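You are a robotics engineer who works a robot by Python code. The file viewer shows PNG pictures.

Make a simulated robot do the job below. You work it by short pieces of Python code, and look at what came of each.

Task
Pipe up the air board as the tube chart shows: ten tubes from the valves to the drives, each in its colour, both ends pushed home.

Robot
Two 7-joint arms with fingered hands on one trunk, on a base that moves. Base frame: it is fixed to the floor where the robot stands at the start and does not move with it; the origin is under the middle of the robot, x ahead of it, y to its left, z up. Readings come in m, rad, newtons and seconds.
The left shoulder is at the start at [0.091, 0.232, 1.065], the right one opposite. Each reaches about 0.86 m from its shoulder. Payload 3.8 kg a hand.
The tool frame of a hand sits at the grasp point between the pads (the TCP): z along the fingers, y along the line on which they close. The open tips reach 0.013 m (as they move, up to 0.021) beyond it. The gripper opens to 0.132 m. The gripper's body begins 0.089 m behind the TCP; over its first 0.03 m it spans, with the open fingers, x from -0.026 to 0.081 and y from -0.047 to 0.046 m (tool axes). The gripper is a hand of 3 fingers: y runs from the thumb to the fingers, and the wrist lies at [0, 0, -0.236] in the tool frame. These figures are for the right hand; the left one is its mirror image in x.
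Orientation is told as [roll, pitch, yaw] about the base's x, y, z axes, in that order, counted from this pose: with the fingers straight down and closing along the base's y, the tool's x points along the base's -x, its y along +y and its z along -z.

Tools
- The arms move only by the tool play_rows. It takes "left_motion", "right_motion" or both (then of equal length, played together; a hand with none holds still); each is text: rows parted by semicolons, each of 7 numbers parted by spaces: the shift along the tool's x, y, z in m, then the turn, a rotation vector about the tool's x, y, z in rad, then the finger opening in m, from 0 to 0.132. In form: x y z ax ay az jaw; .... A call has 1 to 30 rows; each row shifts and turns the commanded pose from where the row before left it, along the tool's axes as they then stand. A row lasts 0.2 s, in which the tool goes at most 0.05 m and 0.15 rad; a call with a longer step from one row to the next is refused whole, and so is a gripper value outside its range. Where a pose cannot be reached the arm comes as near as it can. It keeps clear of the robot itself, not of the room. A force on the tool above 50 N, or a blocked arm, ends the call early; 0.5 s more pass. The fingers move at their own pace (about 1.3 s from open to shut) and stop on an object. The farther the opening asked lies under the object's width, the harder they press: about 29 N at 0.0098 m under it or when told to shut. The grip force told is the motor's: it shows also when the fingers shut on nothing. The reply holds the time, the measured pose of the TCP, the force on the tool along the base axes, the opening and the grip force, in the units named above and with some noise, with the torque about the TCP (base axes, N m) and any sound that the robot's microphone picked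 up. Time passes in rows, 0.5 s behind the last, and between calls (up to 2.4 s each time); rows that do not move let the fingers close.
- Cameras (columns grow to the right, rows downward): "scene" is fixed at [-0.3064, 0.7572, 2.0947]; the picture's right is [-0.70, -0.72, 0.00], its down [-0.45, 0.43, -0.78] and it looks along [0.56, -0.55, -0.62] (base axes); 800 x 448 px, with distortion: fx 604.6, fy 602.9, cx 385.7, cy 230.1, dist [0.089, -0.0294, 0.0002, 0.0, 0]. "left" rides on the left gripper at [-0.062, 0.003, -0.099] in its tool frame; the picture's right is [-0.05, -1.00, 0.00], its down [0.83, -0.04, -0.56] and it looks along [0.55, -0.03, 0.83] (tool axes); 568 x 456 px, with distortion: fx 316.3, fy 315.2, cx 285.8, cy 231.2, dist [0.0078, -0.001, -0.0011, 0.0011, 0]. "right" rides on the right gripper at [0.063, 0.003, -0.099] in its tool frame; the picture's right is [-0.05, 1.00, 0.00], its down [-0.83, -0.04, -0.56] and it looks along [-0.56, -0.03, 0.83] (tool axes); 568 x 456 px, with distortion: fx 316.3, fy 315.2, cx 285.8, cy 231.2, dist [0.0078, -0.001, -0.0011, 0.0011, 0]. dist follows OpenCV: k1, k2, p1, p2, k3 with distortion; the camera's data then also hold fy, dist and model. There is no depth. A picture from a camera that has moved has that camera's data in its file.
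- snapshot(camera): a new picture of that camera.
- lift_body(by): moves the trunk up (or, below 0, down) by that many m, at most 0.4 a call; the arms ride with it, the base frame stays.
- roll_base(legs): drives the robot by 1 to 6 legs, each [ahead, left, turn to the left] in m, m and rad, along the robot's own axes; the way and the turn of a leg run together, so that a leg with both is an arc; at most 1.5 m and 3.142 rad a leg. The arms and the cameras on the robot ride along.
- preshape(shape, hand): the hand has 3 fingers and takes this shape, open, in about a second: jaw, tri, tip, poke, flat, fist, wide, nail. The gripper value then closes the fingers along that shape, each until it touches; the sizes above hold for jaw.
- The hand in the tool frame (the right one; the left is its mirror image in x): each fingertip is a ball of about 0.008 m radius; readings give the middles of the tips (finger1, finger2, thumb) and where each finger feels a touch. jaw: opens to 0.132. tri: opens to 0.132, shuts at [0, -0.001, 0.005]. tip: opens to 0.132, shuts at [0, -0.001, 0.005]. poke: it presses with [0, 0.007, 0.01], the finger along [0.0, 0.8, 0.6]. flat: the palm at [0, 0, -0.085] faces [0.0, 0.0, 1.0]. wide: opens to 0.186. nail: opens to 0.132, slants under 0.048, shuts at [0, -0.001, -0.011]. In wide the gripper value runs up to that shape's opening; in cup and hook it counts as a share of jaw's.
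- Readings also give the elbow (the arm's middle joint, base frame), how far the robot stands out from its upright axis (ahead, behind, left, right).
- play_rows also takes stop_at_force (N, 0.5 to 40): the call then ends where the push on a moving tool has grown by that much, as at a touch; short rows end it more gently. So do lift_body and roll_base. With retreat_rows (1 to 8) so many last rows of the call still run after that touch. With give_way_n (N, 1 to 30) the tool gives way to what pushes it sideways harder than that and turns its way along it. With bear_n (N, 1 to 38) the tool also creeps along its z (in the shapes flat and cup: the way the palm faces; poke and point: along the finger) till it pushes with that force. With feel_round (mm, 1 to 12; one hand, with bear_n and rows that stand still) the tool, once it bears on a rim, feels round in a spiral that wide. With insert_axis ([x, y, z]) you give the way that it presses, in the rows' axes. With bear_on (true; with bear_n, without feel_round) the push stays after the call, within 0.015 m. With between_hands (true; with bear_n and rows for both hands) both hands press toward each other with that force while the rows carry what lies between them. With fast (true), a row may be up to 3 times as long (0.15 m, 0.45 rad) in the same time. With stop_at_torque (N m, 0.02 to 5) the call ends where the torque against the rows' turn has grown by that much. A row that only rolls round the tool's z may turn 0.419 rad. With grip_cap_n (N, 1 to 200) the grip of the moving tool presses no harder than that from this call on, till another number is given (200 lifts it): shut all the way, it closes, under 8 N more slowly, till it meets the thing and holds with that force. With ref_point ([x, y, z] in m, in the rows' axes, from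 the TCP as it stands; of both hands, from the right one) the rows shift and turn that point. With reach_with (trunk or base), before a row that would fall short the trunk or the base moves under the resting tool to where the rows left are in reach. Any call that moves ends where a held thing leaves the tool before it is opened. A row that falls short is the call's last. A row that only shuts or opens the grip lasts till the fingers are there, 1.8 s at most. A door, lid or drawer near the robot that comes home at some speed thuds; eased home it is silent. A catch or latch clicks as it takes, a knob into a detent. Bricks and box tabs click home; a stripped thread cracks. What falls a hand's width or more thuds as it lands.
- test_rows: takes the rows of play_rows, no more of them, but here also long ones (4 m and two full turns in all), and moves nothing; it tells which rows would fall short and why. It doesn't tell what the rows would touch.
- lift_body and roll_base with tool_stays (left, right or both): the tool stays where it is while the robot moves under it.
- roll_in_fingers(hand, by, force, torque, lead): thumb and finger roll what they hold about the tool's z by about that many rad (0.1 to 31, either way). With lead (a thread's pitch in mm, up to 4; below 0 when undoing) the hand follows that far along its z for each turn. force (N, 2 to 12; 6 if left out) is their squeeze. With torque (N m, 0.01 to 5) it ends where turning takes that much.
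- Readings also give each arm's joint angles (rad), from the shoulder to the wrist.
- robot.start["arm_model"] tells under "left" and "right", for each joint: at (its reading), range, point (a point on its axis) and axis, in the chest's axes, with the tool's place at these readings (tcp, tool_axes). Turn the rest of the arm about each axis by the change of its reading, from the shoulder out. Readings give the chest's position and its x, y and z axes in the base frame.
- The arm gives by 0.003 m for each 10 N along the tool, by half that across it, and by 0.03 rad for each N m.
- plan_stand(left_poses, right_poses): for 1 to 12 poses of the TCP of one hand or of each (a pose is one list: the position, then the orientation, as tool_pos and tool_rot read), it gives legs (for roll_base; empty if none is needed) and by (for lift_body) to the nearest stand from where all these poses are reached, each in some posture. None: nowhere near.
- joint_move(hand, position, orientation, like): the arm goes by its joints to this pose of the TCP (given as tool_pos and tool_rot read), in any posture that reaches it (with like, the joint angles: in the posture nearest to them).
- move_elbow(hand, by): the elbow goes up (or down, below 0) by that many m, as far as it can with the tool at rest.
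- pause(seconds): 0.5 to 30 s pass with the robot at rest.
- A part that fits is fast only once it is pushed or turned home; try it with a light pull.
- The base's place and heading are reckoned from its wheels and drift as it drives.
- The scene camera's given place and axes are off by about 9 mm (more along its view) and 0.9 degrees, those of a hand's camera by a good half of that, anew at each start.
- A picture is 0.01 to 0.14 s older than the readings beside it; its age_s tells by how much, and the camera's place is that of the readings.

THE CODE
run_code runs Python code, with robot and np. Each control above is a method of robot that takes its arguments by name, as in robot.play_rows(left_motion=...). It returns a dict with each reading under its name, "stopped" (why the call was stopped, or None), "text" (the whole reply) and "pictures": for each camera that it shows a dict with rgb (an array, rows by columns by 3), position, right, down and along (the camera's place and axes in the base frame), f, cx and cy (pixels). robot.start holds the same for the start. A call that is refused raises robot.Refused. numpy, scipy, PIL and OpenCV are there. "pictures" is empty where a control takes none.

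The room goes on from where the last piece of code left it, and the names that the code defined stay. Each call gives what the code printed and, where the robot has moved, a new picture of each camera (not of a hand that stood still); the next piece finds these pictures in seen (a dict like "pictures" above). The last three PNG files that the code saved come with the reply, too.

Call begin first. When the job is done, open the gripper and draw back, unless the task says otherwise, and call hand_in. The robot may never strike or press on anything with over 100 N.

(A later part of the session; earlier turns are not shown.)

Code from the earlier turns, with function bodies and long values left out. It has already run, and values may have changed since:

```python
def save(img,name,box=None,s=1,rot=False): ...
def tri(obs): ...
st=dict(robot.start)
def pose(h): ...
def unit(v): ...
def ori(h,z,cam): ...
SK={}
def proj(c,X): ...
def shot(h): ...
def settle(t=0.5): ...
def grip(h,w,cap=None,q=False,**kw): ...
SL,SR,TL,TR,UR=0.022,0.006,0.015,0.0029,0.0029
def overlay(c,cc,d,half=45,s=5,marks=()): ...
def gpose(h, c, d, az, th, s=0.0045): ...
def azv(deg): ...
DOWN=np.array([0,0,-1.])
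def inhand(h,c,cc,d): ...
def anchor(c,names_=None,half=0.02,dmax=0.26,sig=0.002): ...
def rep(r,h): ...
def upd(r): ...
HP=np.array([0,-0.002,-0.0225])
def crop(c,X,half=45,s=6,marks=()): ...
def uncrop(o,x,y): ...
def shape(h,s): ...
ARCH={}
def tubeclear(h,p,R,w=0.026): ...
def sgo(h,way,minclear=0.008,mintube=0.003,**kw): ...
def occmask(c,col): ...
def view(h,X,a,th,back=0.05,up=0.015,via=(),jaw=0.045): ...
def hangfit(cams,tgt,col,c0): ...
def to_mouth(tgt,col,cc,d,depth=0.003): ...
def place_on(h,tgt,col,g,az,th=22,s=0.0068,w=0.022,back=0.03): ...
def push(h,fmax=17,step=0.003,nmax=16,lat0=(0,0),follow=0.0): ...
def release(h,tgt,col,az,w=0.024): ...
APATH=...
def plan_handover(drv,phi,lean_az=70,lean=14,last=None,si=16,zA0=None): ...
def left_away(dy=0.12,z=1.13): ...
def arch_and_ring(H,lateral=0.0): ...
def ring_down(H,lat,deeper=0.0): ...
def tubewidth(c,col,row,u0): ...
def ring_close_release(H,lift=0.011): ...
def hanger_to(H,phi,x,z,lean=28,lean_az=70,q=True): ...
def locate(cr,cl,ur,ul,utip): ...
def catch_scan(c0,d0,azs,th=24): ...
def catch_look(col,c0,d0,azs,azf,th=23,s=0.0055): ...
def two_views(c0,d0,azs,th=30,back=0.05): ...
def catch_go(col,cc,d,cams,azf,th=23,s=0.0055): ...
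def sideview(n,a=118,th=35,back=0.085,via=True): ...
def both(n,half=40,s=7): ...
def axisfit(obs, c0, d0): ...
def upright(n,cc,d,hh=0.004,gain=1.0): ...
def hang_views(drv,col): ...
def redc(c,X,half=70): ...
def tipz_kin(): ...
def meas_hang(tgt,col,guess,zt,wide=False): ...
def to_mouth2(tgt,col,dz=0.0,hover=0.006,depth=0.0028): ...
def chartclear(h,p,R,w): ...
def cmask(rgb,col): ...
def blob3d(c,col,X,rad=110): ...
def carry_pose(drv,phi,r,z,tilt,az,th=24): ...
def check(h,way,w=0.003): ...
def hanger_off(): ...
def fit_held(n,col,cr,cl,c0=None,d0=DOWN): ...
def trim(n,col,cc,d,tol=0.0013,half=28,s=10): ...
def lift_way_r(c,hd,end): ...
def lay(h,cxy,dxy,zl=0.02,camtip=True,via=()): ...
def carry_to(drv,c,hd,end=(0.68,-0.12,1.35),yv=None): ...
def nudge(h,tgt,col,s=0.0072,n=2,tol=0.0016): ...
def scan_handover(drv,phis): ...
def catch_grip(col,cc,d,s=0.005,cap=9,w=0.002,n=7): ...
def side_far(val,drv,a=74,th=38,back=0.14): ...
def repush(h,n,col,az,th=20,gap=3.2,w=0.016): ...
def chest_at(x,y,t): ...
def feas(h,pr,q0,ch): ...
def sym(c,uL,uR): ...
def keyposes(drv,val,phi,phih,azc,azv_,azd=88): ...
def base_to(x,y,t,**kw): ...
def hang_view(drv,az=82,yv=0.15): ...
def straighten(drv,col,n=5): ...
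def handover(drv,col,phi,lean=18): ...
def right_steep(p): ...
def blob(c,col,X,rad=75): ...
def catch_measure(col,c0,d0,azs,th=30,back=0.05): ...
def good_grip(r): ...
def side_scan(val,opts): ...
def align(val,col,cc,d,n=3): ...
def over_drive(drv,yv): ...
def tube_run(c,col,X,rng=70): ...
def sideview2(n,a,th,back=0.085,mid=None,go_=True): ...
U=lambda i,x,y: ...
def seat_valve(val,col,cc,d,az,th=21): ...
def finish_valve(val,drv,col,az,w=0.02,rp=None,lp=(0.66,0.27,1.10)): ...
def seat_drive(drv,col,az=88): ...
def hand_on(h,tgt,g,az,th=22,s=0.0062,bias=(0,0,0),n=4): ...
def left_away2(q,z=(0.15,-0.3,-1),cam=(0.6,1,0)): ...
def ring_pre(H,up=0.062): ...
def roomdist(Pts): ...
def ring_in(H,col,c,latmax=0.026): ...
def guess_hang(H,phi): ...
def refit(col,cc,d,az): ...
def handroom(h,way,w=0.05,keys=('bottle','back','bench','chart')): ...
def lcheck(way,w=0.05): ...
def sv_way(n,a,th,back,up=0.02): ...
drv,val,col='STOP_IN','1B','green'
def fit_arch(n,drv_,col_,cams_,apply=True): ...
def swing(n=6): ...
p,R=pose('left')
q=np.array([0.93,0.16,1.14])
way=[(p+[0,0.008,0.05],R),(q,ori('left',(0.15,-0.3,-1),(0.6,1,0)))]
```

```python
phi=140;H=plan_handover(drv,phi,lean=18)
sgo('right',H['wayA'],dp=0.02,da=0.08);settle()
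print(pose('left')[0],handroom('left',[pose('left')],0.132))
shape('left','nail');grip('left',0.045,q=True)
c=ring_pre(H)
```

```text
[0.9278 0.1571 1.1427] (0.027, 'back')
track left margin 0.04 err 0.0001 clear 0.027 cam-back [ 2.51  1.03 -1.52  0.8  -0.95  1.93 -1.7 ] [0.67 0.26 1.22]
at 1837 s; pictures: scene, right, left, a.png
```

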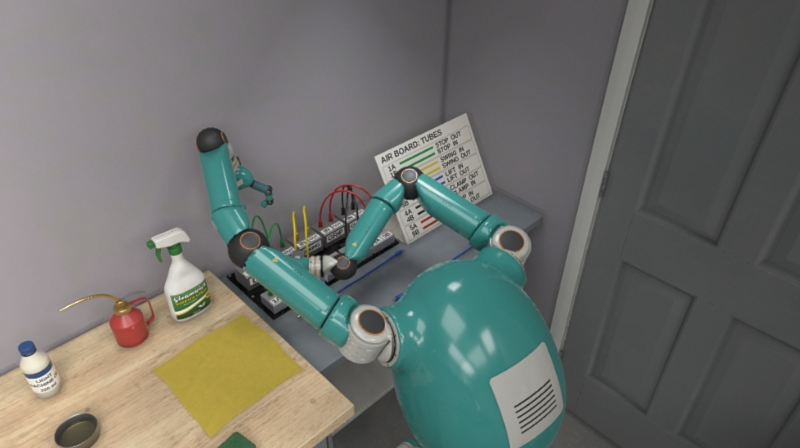

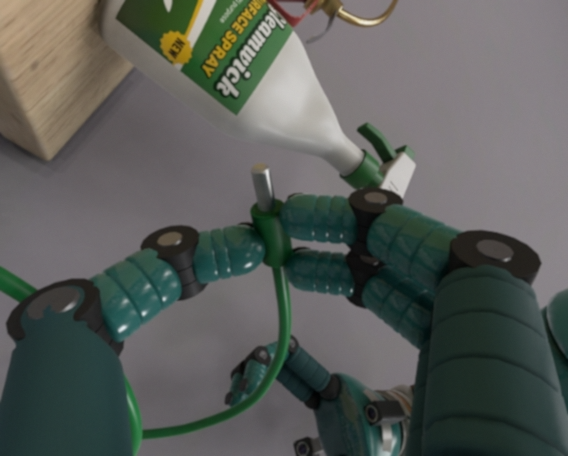

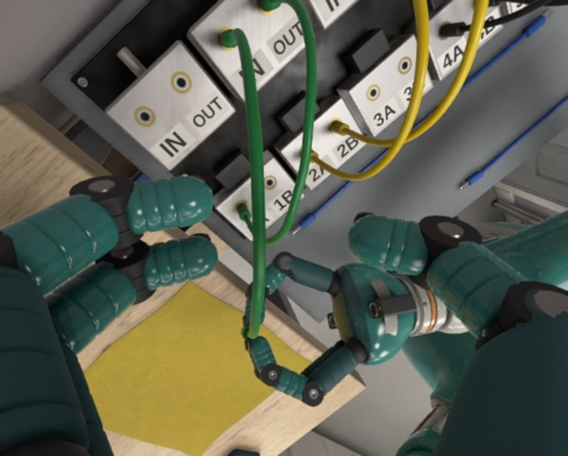

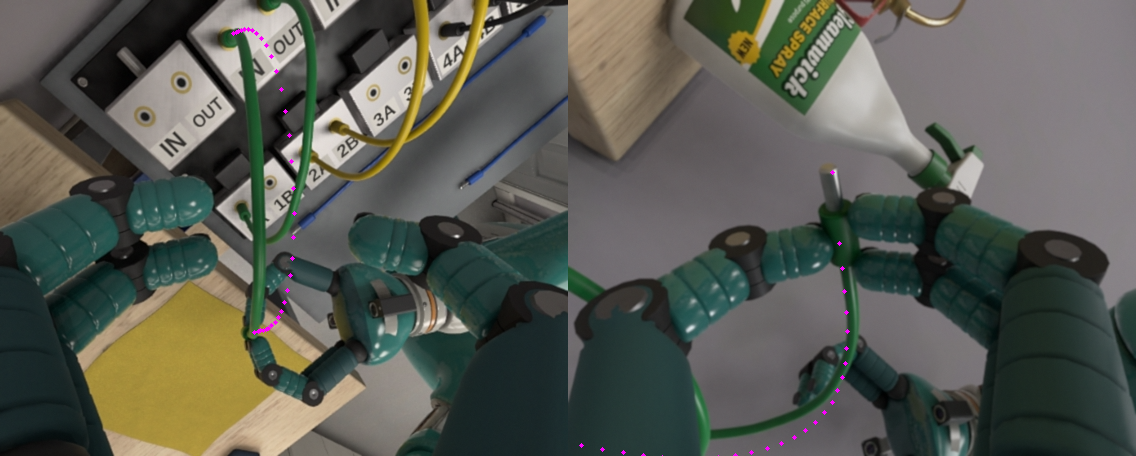

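```python
print(tube_run(c,col,H['W'][H['si']],80),proj(c,H['W'][H['si']]))
```

```text
(np.float64(0.015821653238242923), 12, [(12, 257.5), (9, 299.0)], np.float64(13.509153531983745)) [[293.1229 187.6158]]
at 1837 s; pictures: none, as the robot has not moved
```

```python
ok=ring_in(H,col,c);print(ok)
```

```text
lat 0.0158 12 [(12, 257.5), (9, 299.0)] 13.5
track left margin 0.05 err 0.0001 clear 0.038 cam-back [ 2.35  1.11 -1.42  1.03 -1.01  1.8  -1.62] [0.67 0.29 1.18]
lat -0.0004 21 [(5, 266.0), (21, 286.0), (11, 317.0)] 21.1
True
at 1839 s; pictures: scene, left
```

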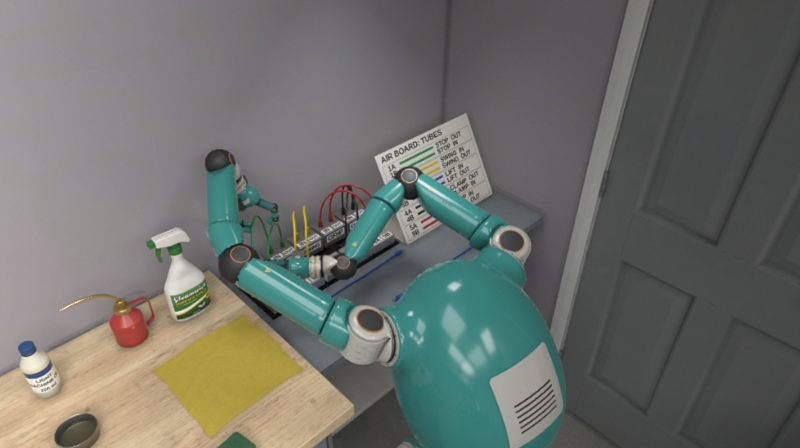

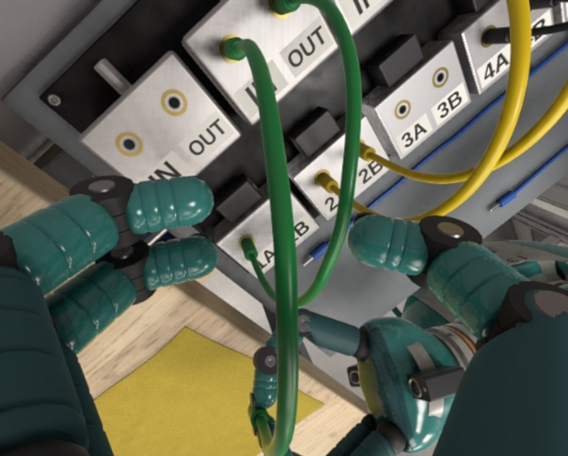

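```python
ring_close_release(H);save(shot('left')['rgb'],'a.png')
```

```text
ring w 0.0001 None
at 1849 s; pictures: scene, right, left, a.png
```

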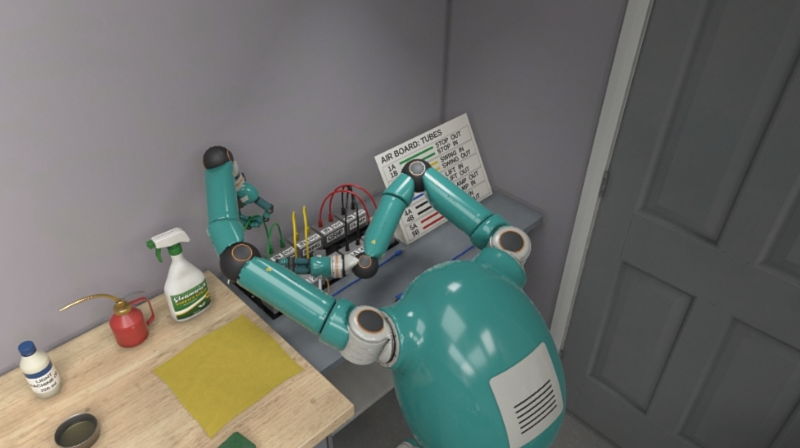

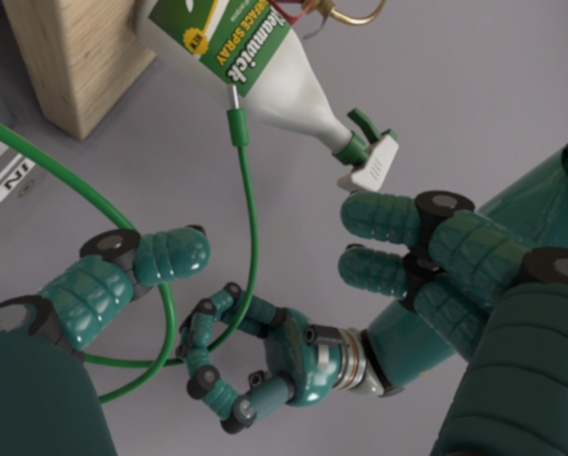

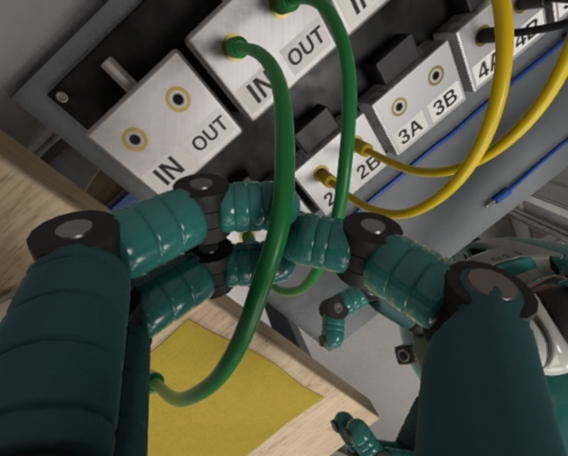

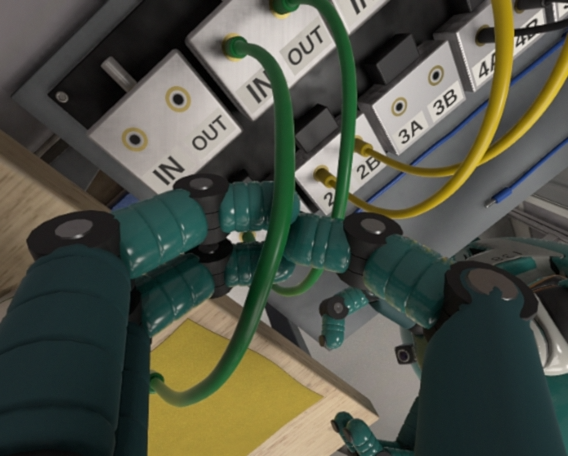

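```python
print(pose('right')[0],pose('left')[0]+pose('left')[1]@HP-H['O'])
p,R=pose('right');way=[(p+[-0.03,-0.0,0.01],R),(np.array([0.67,0.10,1.06]),ori('right',[0.5,0.25,-1],azv(200)))];check('right',way,0.045)
for ph in (150,160,165,170):
  for z in (0.148,0.158):
    u=azv(ph);Rh=ori('left',-azv(70)*np.tan(np.radians(28))+DOWN,-u);p=H['O']+u*0.09+[0,0,z]-Rh@HP;print(ph,z,end=' ');lcheck([(p,Rh)],0.0)
```

```text
[0.7556 0.1651 1.0288] [-0.0401  0.0503  0.1493]
track right margin 0.34 err 0.0000 clear 0.108 cam-shelf [ 2.6   0.4  -1.15  1.72  1.6  -1.57 -0.03] [ 0.64 -0.24  1.23]
 chart (np.float64(0.3185),) tubes (np.float64(0.05576617237377141), '1A at z0.99 toolz 4') every row is in reach
150 0.148 m 0.18 e 0.000 arm 0.049 cam-back hand (0.052, 'back') tubes -0.001 every row is in reach
150 0.158 m 0.18 e 0.000 arm 0.049 cam-back hand (0.052, 'back') tubes 0.008 every row is in reach
160 0.148 m 0.18 e 0.000 arm 0.047 cam-back hand (0.05, 'back') tubes -0.002 every row is in reach
160 0.158 m 0.17 e 0.000 arm 0.047 cam-back hand (0.05, 'back') tubes 0.005 every row is in reach
165 0.148 m 0.18 e 0.000 arm 0.046 cam-back hand (0.049, 'back') tubes -0.003 every row is in reach
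165 0.158 m 0.18 e 0.000 arm 0.046 cam-back hand (0.049, 'back') tubes 0.004 every row is in reach
170 0.148 m 0.18 e 0.000 arm 0.045 cam-back hand (0.048, 'back') tubes -0.002 every row is in reach
170 0.158 m 0.17 e 0.000 arm 0.045 cam-back hand (0.048, 'back') tubes 0.004 every row is in reach
at 1849 s; pictures: scene
```

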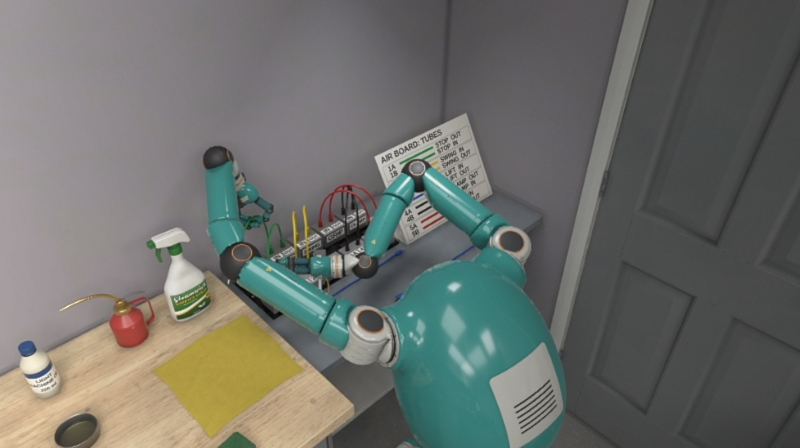

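```python
sgo('right',way,jaw=0.045);shape('right','jaw');grip('right',0.05,q=True)
hanger_to(H,155,0.08,0.160);phi=170;hanger_to(H,phi,0.088,0.160)
c0,d0=guess_hang(H,phi);print(c0,d0);catch_scan(c0,d0,(170,185,200,215,230))
```

```text
hanger clear (np.float64(0.008965031970000533), '1A at z1.04 toolz 5')
hanger clear (np.float64(0.015060375464388685), '1A at z1.04 toolz -5')
[0.7265 0.1108 1.0134] [-0.6683  0.1791 -0.722 ]
track right margin 0.10 err 0.0001 clear 0.178 fore-back [ 2.47  0.07 -1.14  0.61  2.04 -1.89 -0.24] [ 0.64 -0.15  1.16]
   170 every row is in reach (np.float64(0.07050297639364647), '1A at z1.00 toolz -15')
track right margin 0.22 err 0.0000 clear 0.169 upper-chart [ 2.39  0.18 -1.09  0.83  2.04 -1.77 -0.38] [ 0.66 -0.19  1.15]
   185 every row is in reach (np.float64(0.07768823795587658), '2A at z1.01 toolz -45')
track right margin 0.31 err 0.0000 clear 0.134 upper-chart [ 2.32  0.25 -1.04  0.96  2.03 -1.69 -0.57] [ 0.67 -0.22  1.14]
   200 every row is in reach (np.float64(0.06445580684411345), '2A at z1.01 toolz -45')
track right margin 0.36 err 0.0000 clear 0.108 upper-chart [ 2.24  0.29 -0.98  1.03  2.03 -1.63 -0.79] [ 0.68 -0.24  1.12]
   215 every row is in reach (np.float64(0.05106616495073764), '2A at z1.01 toolz -45')
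track right margin 0.38 err 0.0000 clear 0.090 upper-chart [ 2.17  0.31 -0.92  1.05  2.05 -1.61 -1.04] [ 0.68 -0.25  1.1 ]
   230 every row is in reach (np.float64(0.03861892453393559), '2A at z1.00 toolz -45')
at 1862 s; pictures: scene, right, left
```

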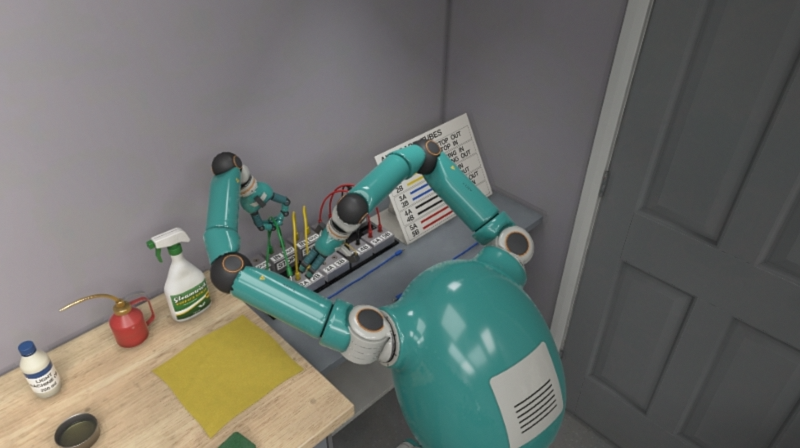

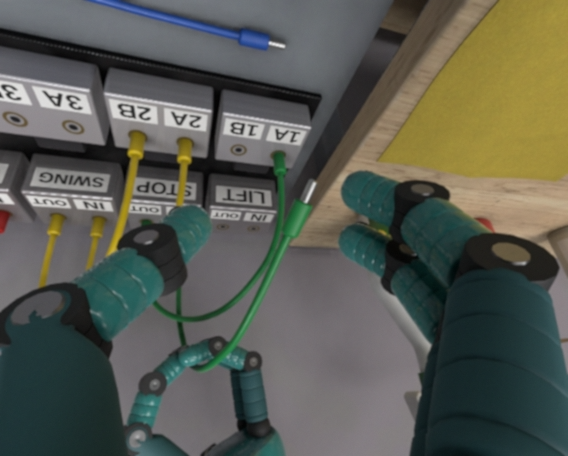

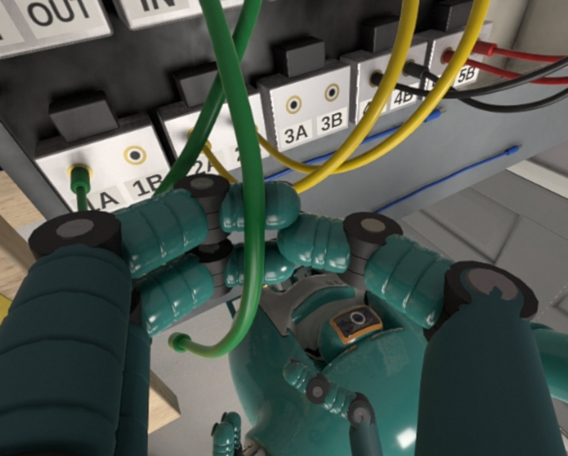

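```python
cl_=shot('left');cr=shot('right');X,res=tri([(cl_,np.array([178,342])),(cr,np.array([298,218]))]);print(X,res)
c0=X;d0=unit(azv(158)*0.69+DOWN*0.72)
catch_scan(c0,d0,(175,190,205,220))
```

```text
[0.7331 0.1363 1.0163] [6.622406304444188e-05, 6.622406304459568e-05]
track right margin 0.22 err 0.0001 clear 0.180 fore-back [ 2.43  0.09 -1.07  0.67  1.99 -1.78 -0.27] [ 0.64 -0.16  1.15]
   175 every row is in reach (np.float64(0.0711388265721972), '1A at z0.99 toolz 5')
track right margin 0.34 err 0.0000 clear 0.154 upper-chart [ 2.35  0.18 -1.03  0.87  1.98 -1.67 -0.43] [ 0.66 -0.19  1.14]
   190 every row is in reach (np.float64(0.07172433422255835), '2A at z1.01 toolz -45')
track right margin 0.36 err 0.0000 clear 0.121 upper-chart [ 2.27  0.24 -0.97  0.98  1.98 -1.59 -0.63] [ 0.67 -0.22  1.12]
   205 every row is in reach (np.float64(0.058428269300270216), '2A at z1.00 toolz -45')
track right margin 0.37 err 0.0000 clear 0.097 upper-chart [ 2.2   0.27 -0.92  1.04  1.98 -1.54 -0.87] [ 0.68 -0.23  1.1 ]
   220 every row is in reach (np.float64(0.046707711171349336), '2A at z1.00 toolz -45')
at 1863 s; pictures: scene
```

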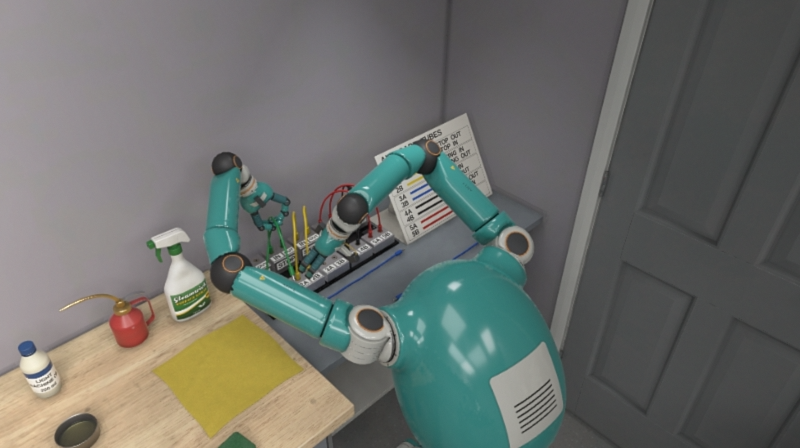

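```python
for a in (160,175,190,200,210,220):
    o=[]
    for z in (0.038,0.011):
        pg,Rg=gpose('right',SK[val]+[0,0,z],DOWN,azv(a),np.radians(24),0.005);o+=[tubeclear('right',pg,Rg,w) for w in (0.003,0.022)]
    print(a,[(round(x[0]*1000),x[1][:2]) for x in o])
cams,cc,d,e=catch_measure(col,c0,d0,(178,215))
```

```text
160 [(-9, '1A'), (-11, '1A'), (-10, '1A'), (-13, '1A')]
175 [(-3, '1A'), (-8, '1A'), (-4, '1A'), (-8, '1A')]
190 [(1, '2A'), (-3, '1A'), (-2, '2A'), (-4, '2A')]
200 [(-6, '2A'), (-9, '2A'), (-10, '2A'), (-12, '2A')]
210 [(-9, '2A'), (-10, '2A'), (-10, '2A'), (-13, '2A')]
220 [(-7, '2A'), (-7, '2A'), (-10, '2A'), (-11, '2A')]
blob [0.7295 0.1227 1.0167] [0.0014 0.0014] fit [0.7293 0.1232 1.0161] [-0.7088  0.2217 -0.6696] 0.13 ['0 rings dl=[0. 0. 0.] mm res 0.00 px', '0 rings dl=[0. 0. 0.] mm res 0.00 px']
at 1868 s; pictures: scene, right, b.png
```

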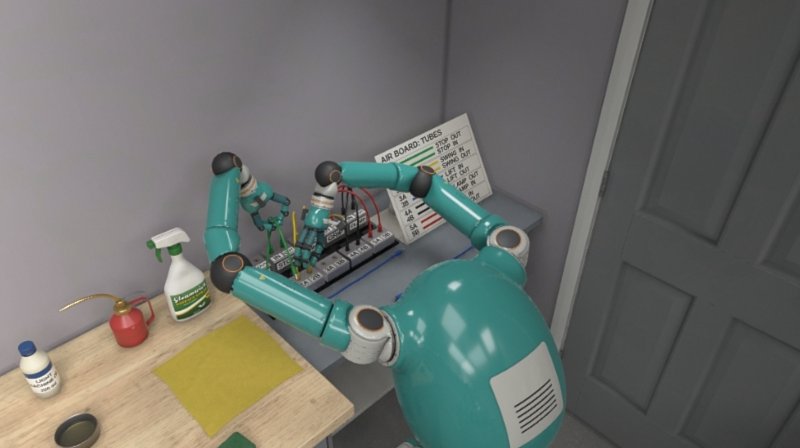

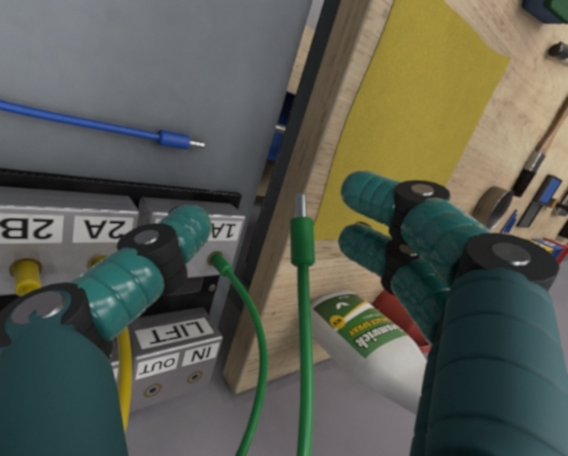

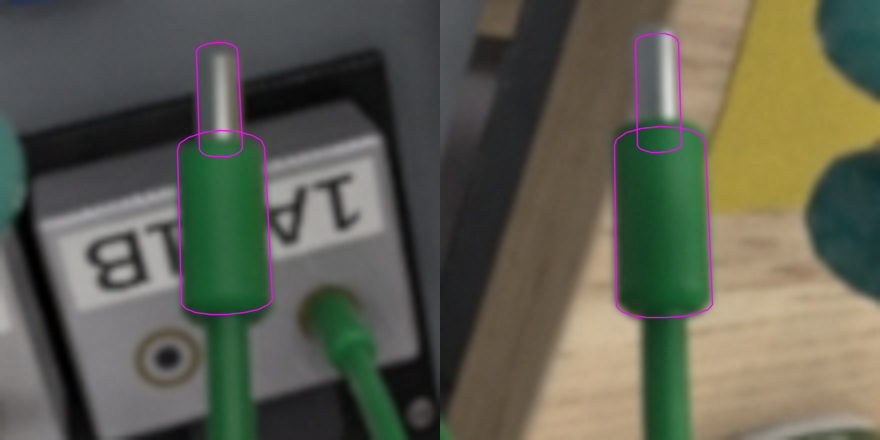

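```python
azf=192
c,cc,d=refit(col,cc,d,azf);q=catch_go(col,cc,d,[c],azf,27,0.005)
```

```text
refit [-1.1 -1.7  1.2] [-0.7096  0.216  -0.6707] 0.10
in hand [-2.   1.9  5.4] [0.4675 0.0011 0.884 ] fit shift [ 2.1 -1.8 -0.7] 0.09 GP [0.     0.0027 0.0046]
at 1874 s; pictures: scene, right, a.png
```

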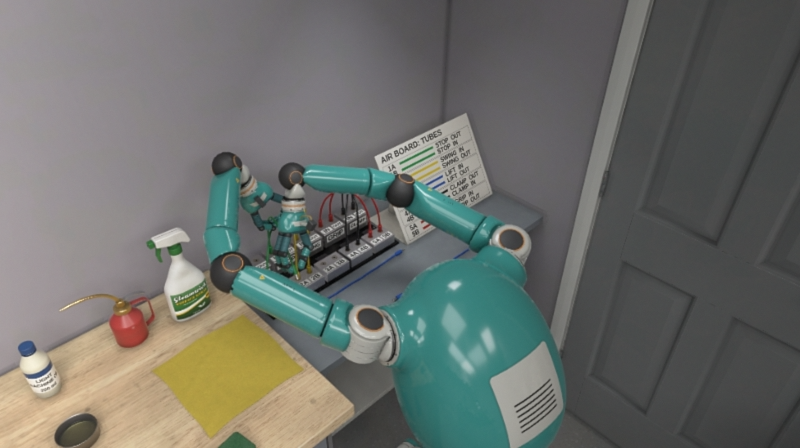

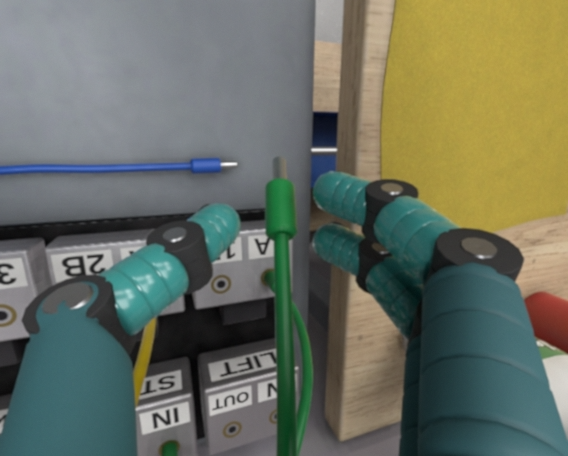

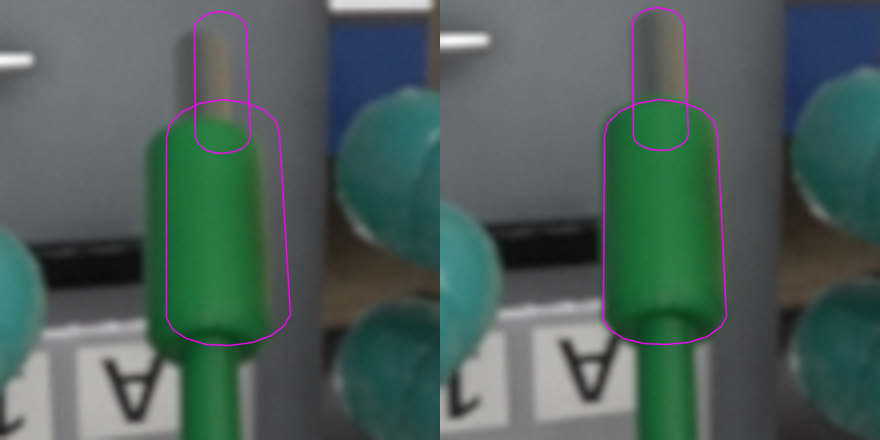

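```python
cc2=cc+np.array([2.1,-1.8,-0.7])*1e-3
r=catch_grip(col,cc2,d);print(good_grip(r))
```

```text
off [-2.2 -0.8  1.2] 0.06
 off [-0.2 -1.   1. ] 0.05
 off [1.3 0.9 0.7] 0.05
 off [-0.4  0.   0.4] 0.05
  p [0.7331 0.1164 1.0227] F [0.37, 0.36, -0.07] w 0.0037 g 8.0   [[0.0066, 0.0062, 0.0068], [-0.0052, 0.0051, 0.0016], [-0.0004, -0.0036, 0.0044]]
[[0.0114, 0.0093, 0.0052], [-0.0123, 0.0076, 0.0048], [-0.0006, -0.0098, 0.0028]]
True
at 1880 s; pictures: scene, right
```

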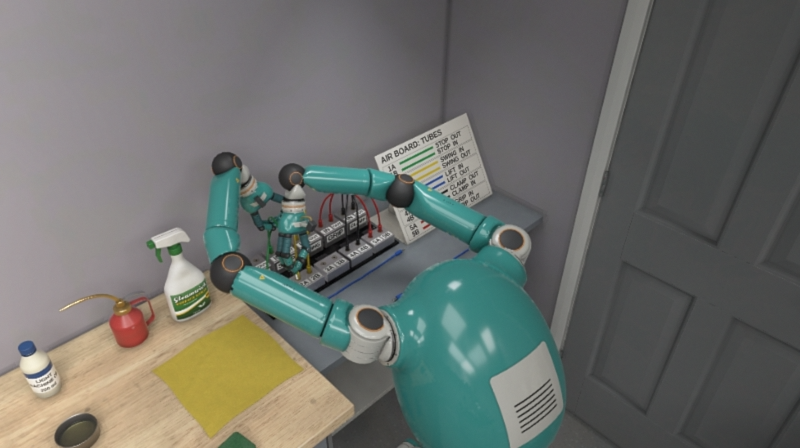

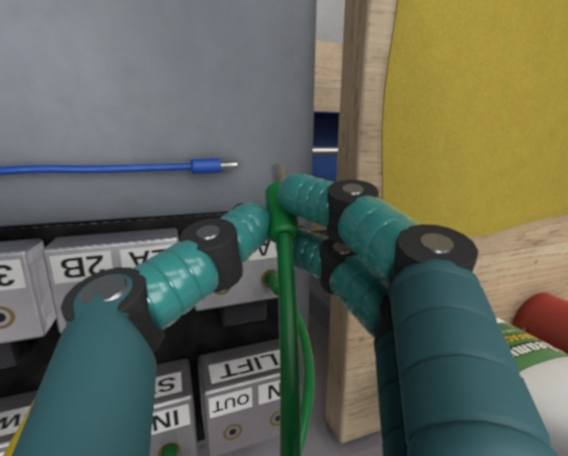

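```python
hanger_off();p,R=pose('left');print(p)
wl=[(np.array([0.875,0.17,1.15]),R),(np.array([0.80,0.23,1.15]),ori('left',[0.1,-0.35,-1],azv(60))),(np.array([0.70,0.30,1.08]),ori('left',[0.2,-0.25,-1],azv(105)))]
lcheck(wl,0.045)
```

```text
[0.8881 0.1509 1.1259]
m 0.00 e 0.015 arm 0.033 cam-bottle hand (0.036, 'bottle') tubes 0.096 every row is in reach
at 1886 s; pictures: scene, left
```

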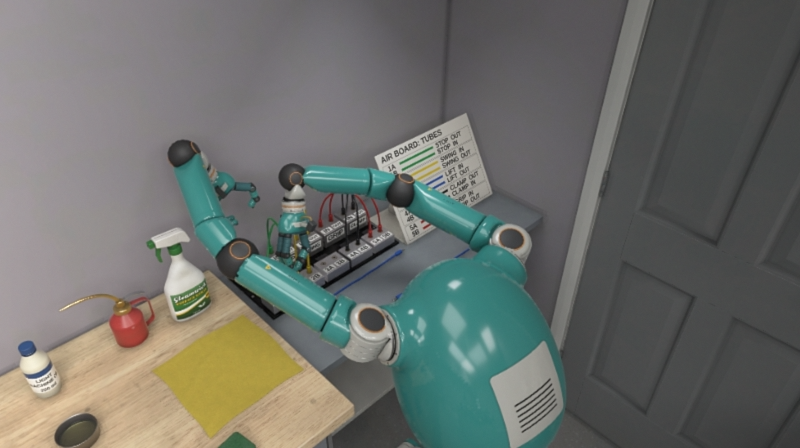

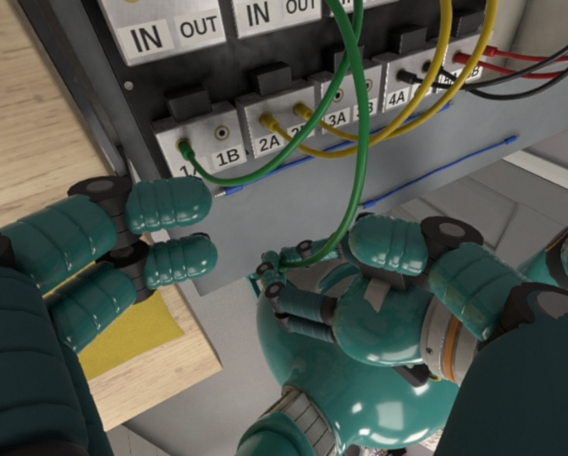

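```python
for z1,a1,z2,a2 in (([0.1,-0.3,-1],20,[0.2,-0.25,-1],60),([0.15,-0.2,-1],30,[0.25,-0.2,-1],70),([0.2,-0.3,-1],40,[0.3,-0.3,-1],80),([0.2,-0.1,-1],20,[0.3,-0.1,-1],60)):
    wl=[(np.array([0.885,0.16,1.14]),ori('left',z1,azv(a1))),(np.array([0.80,0.225,1.14]),ori('left',z2,azv(a2))),(np.array([0.70,0.30,1.08]),ori('left',[0.2,-0.25,-1],azv(105)))]
    lcheck(wl,0.045)
```

```text
m 0.07 e 0.000 arm 0.044 cam-bottle hand (0.047, 'bottle') tubes 0.089 every row is in reach
m 0.07 e 0.000 arm 0.044 cam-back hand (0.047, 'back') tubes 0.088 every row is in reach
m 0.07 e 0.000 arm 0.041 cam-bottle hand (0.044, 'bottle') tubes 0.088 every row is in reach
m 0.08 e 0.000 arm 0.046 cam-back hand (0.049, 'back') tubes 0.088 every row is in reach
at 1886 s; pictures: scene
```

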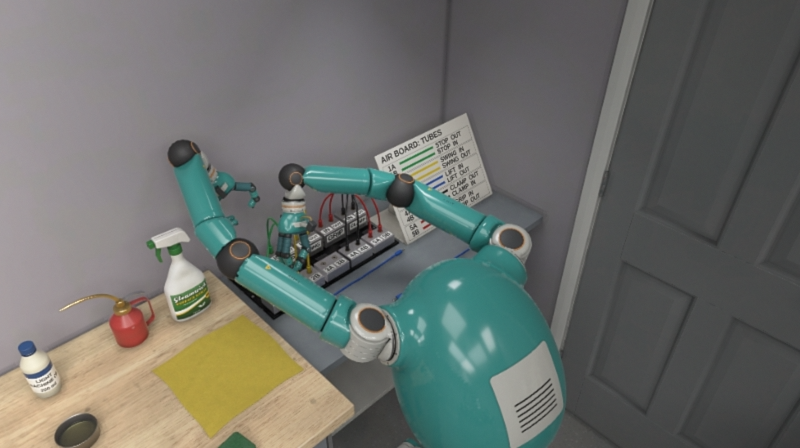

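```python
wl=[(np.array([0.885,0.16,1.14]),ori('left',[0.1,-0.3,-1],azv(20))),(np.array([0.80,0.225,1.14]),ori('left',[0.2,-0.25,-1],azv(60))),(np.array([0.70,0.30,1.08]),ori('left',[0.2,-0.25,-1],azv(105)))]
sgo('left',wl,jaw=0.045,minclear=0.02)
for a in (182,186,190,194):
  o=[]
  for th in (22,27):
    for z in (0.038,0.011):
        pg,Rg=gpose('right',SK[val]+[0,0,z],DOWN,azv(a),np.radians(th),0.005);o+=[tubeclear('right',pg,Rg,0.004)]
  print(a,[(round(x[0]*1000),x[1]) for x in o])
az=187
way=[carry_pose(drv,164,0.215,0.995,36,190,27),carry_pose(drv,163,0.19,0.968,20,189,27),carry_pose(drv,161,0.165,0.945,8,188,27),gpose('right',SK[val]+[0,0,0.038],DOWN,azv(az),np.radians(27),0.005)]
check('right',way)
```

```text
182 [(-1, '1A at z0.97 toolz -31'), (-2, '1A at z0.95 toolz -39'), (1, '1A at z0.97 toolz -31'), (1, '1A at z0.95 toolz -39')]
186 [(0, '1A at z0.97 toolz -31'), (0, '1A at z0.95 toolz -39'), (3, '1A at z0.97 toolz -31'), (3, '1A at z0.95 toolz -31')]
190 [(0, '2A at z0.98 toolz -45'), (-3, '2A at z0.95 toolz -45'), (3, '2A at z0.98 toolz -45'), (0, '2A at z0.95 toolz -45')]
194 [(-3, '2A at z0.98 toolz -45'), (-6, '2A at z0.95 toolz -45'), (-1, '2A at z0.98 toolz -45'), (-3, '2A at z0.95 toolz -45')]
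track right margin 0.37 err 0.0000 clear 0.106 cam-valves [ 2.4   0.22 -1.4   1.29  1.4  -1.45 -0.16] [ 0.66 -0.2   1.15]
 chart (np.float64(0.3416),) tubes (np.float64(0.003394531649703501), '1A at z0.97 toolz -31') every row is in reach
at 1890 s; pictures: scene, left
```

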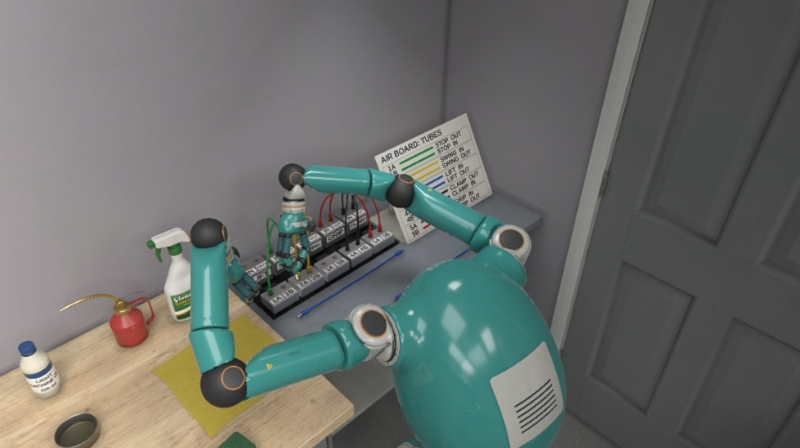

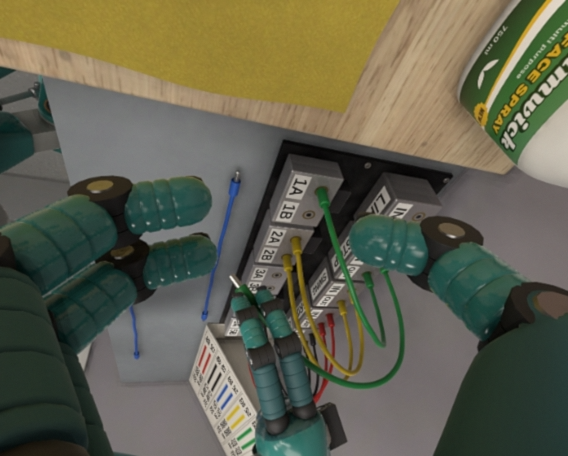

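```python
sgo('right',way,dp=0.012,da=0.06,mintube=-0.002);settle();rep(st,'right')
for a,th in ((120,38),(125,42),(130,45)):
    print(a,th,end=' ');lcheck(sv_way(val,a,th,0.10,0.016),0.06)
```

```text
p [0.8161 0.11   0.9374] F [-0.06, -0.11, -0.08] w 0.0027 g 6.0   [[0.0074, 0.0068, 0.0052], [-0.0061, 0.0056, 0.0033], [-0.0001, -0.0031, 0.0039]]
120 38 m 0.35 e 0.000 arm 0.070 cam-bench hand (0.037, 'bench') tubes 0.057 every row is in reach
125 42 m 0.26 e 0.000 arm 0.061 cam-bench hand (0.037, 'bench') tubes 0.058 every row is in reach
130 45 m 0.16 e 0.000 arm 0.054 cam-bench hand (0.037, 'bench') tubes 0.059 every row is in reach
at 1895 s; pictures: scene, right
```

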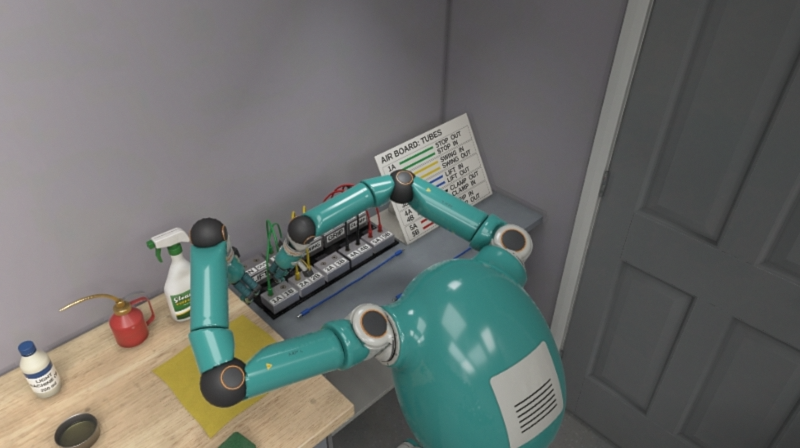

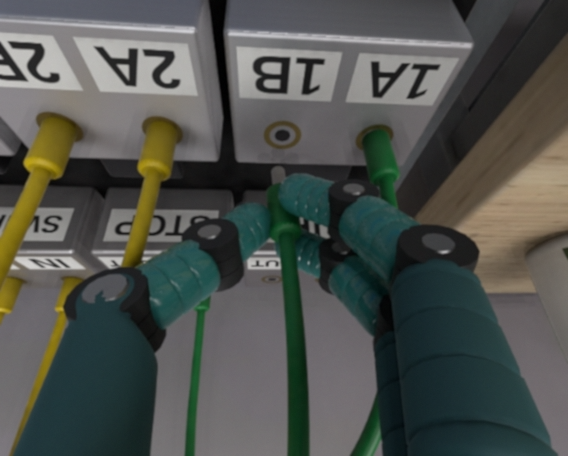

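```python
sgo('left',sv_way(val,123,42,0.092,0.012),jaw=0.06);settle()
cr,cl,k=both(val);cc,d=fit_held(val,col,cr,cl)
```

```text
1 rings dl=[-0.5 -0.3 -0.1] mm res 0.02 px | 1 rings dl=[ 0.7 -1.2  0.6] mm res 0.02 px
tip [ 9.8 -1.9 15.6] [ 0.2971 -0.0502 -0.9535] 0.31 (array([0.0008, 0.0017, 0.0069]), array([ 0.1813, -0.0882,  0.9795]))
at 1897 s; pictures: scene, left, a.png, b.png
```

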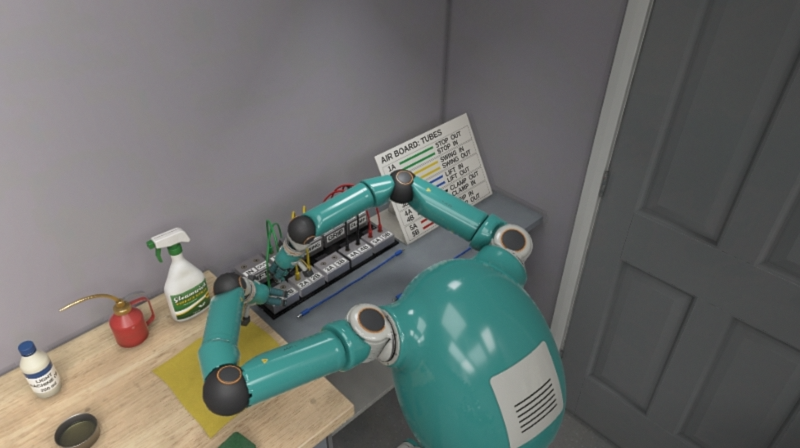

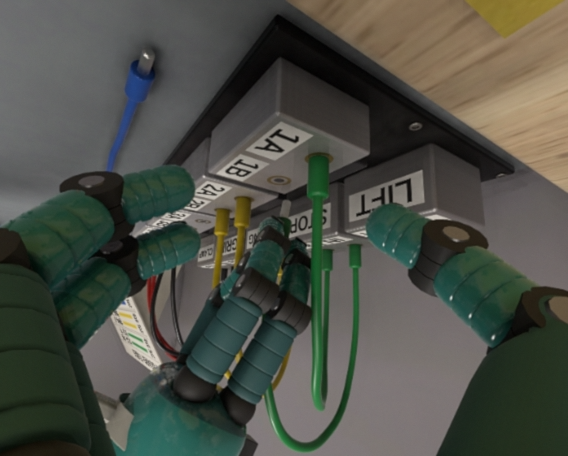

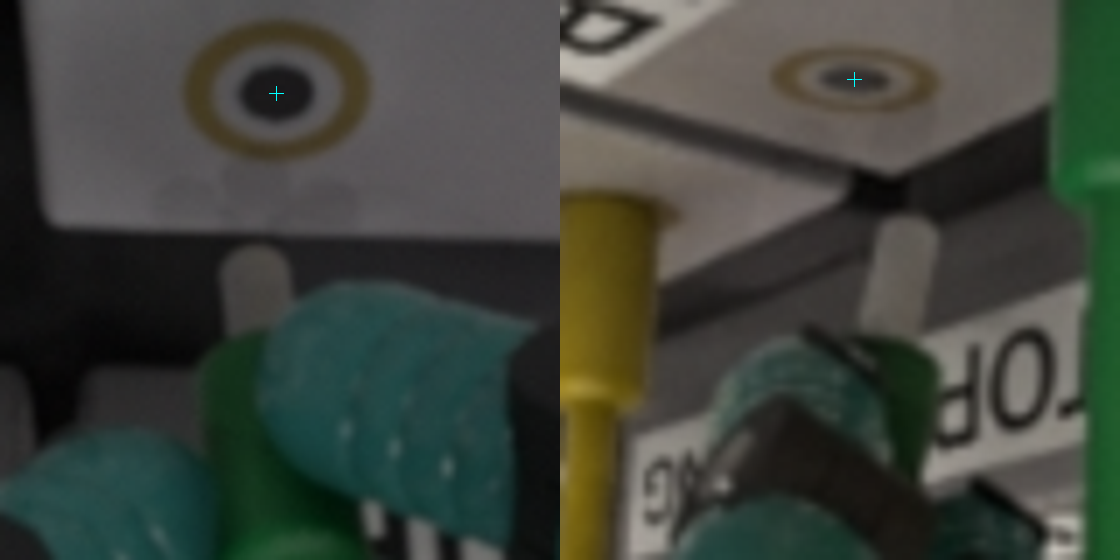

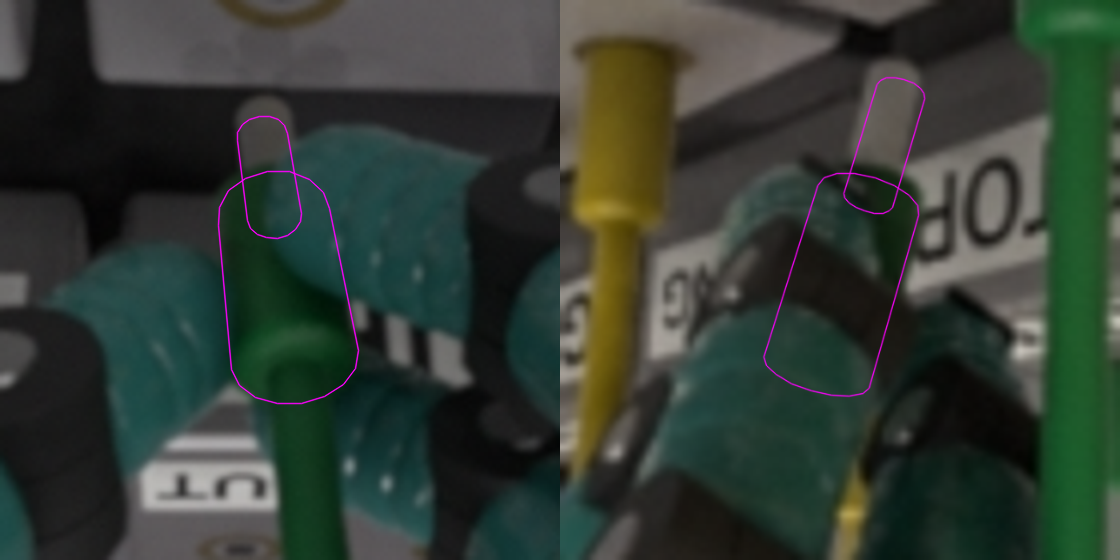

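```python
print(SL,TL,SR,TR,UR)
def bright(c,g=1.8):
    c2=dict(c);c2['rgb']=np.clip(np.asarray(c['rgb']).astype(float)*g,0,255).astype(np.uint8);return c2
k=[crop(bright(cr),SK[val]+[0,0,0.03],56,5,[SK[val]]),crop(bright(cl),SK[val]+[0,0,0.026],40,7,[SK[val]])]
save(np.hstack([k[0][0],k[1][0]]),'a.png')
```

```text
0.022 0.015 0.006 0.0029 0.0029
at 1897 s; pictures: a.png
```

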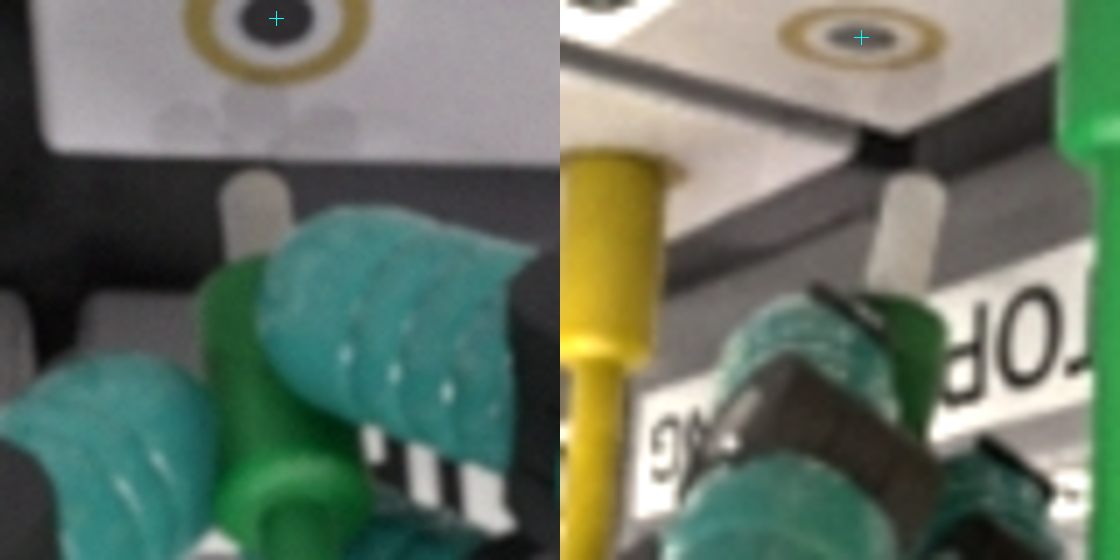

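```python
a,b=k[0][1],k[1][1]
obs=[(cr,uncrop(a,255,196),0.026),(cr,uncrop(a,293,522),-0.011),(cl,uncrop(b,355,186),0.026),(cl,uncrop(b,338,290),None)]
cc,d=axisfit(obs,SK[val]+[0,0,0.04],DOWN);print('tip',np.round((cc+d*0.026-SK[val])*1000,1),d,inhand('right',cr,cc,d))
save(np.hstack([overlay(bright(cr),cc,d,70,4,[SK[val]]),overlay(bright(cl),cc,d,56,5,[SK[val]])]),'b.png')
```

```text
res [-0.  -0.   0.  -0.1  0.2  0.2 -0.2]
tip [ 8.3 -1.7 13.8] [ 0.1433 -0.0533 -0.9882] (array([-0.0011,  0.0017,  0.0088]), array([ 0.3332, -0.0724,  0.9401]))
at 1897 s; pictures: b.png
```

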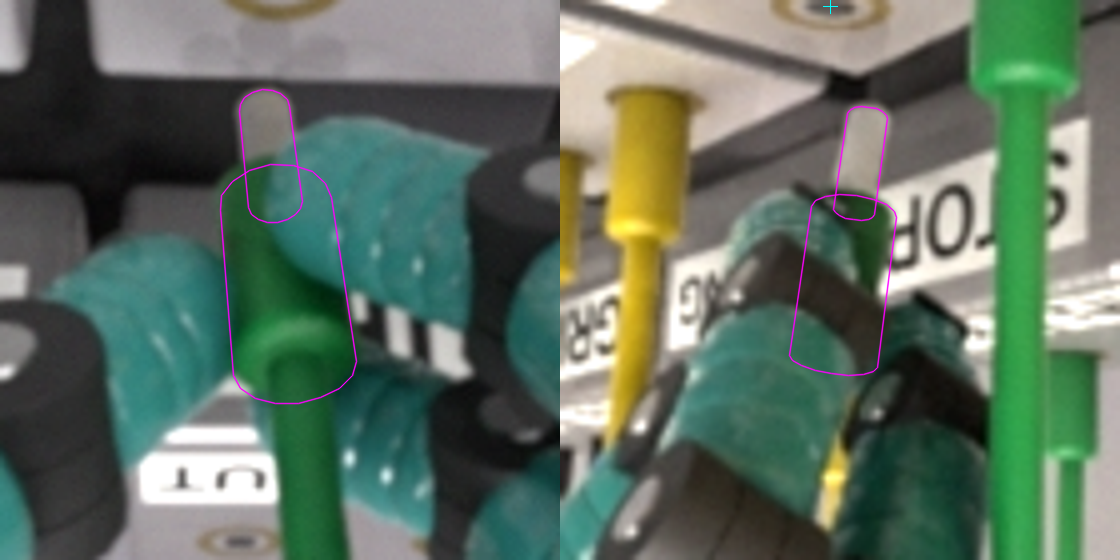

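```python
cc1,d1=upright(val,cc,d,0.004,0.9)
def look2(n,cc,d):
    global cr,cl,k
    cl=anchor(shot('left'));cr=anchor(shot('right'));print(cl['anch'],'|',cr['anch'])
    k=[crop(bright(cr),SK[n]+[0,0,0.02],56,5,[SK[n]]),crop(bright(cl),SK[n]+[0,0,0.018],40,7,[SK[n]])]
    save(np.hstack([k[0][0],k[1][0]]),'a.png')
look2(val,cc1,d1);print(np.round((cc1+d1*0.026-SK[val])*1000,1),d1);rep(st,'right')
```

```text
turn 7.9 deg, clear (np.float64(0.002355760873480407), '2A at z0.96 toolz -45')
1 rings dl=[-0.5 -0.3  0. ] mm res 0.02 px | 4 rings dl=[ 1.4 -1.6 -1.1] mm res 0.42 px
[ 2.8 -0.7  5.5] [ 0.019  -0.0066 -0.9998]
  p [0.8146 0.1096 0.9299] F [0.2, 0.1, -0.2] w 0.0027 g 6.0   None
at 1901 s; pictures: scene, right, a.png
```

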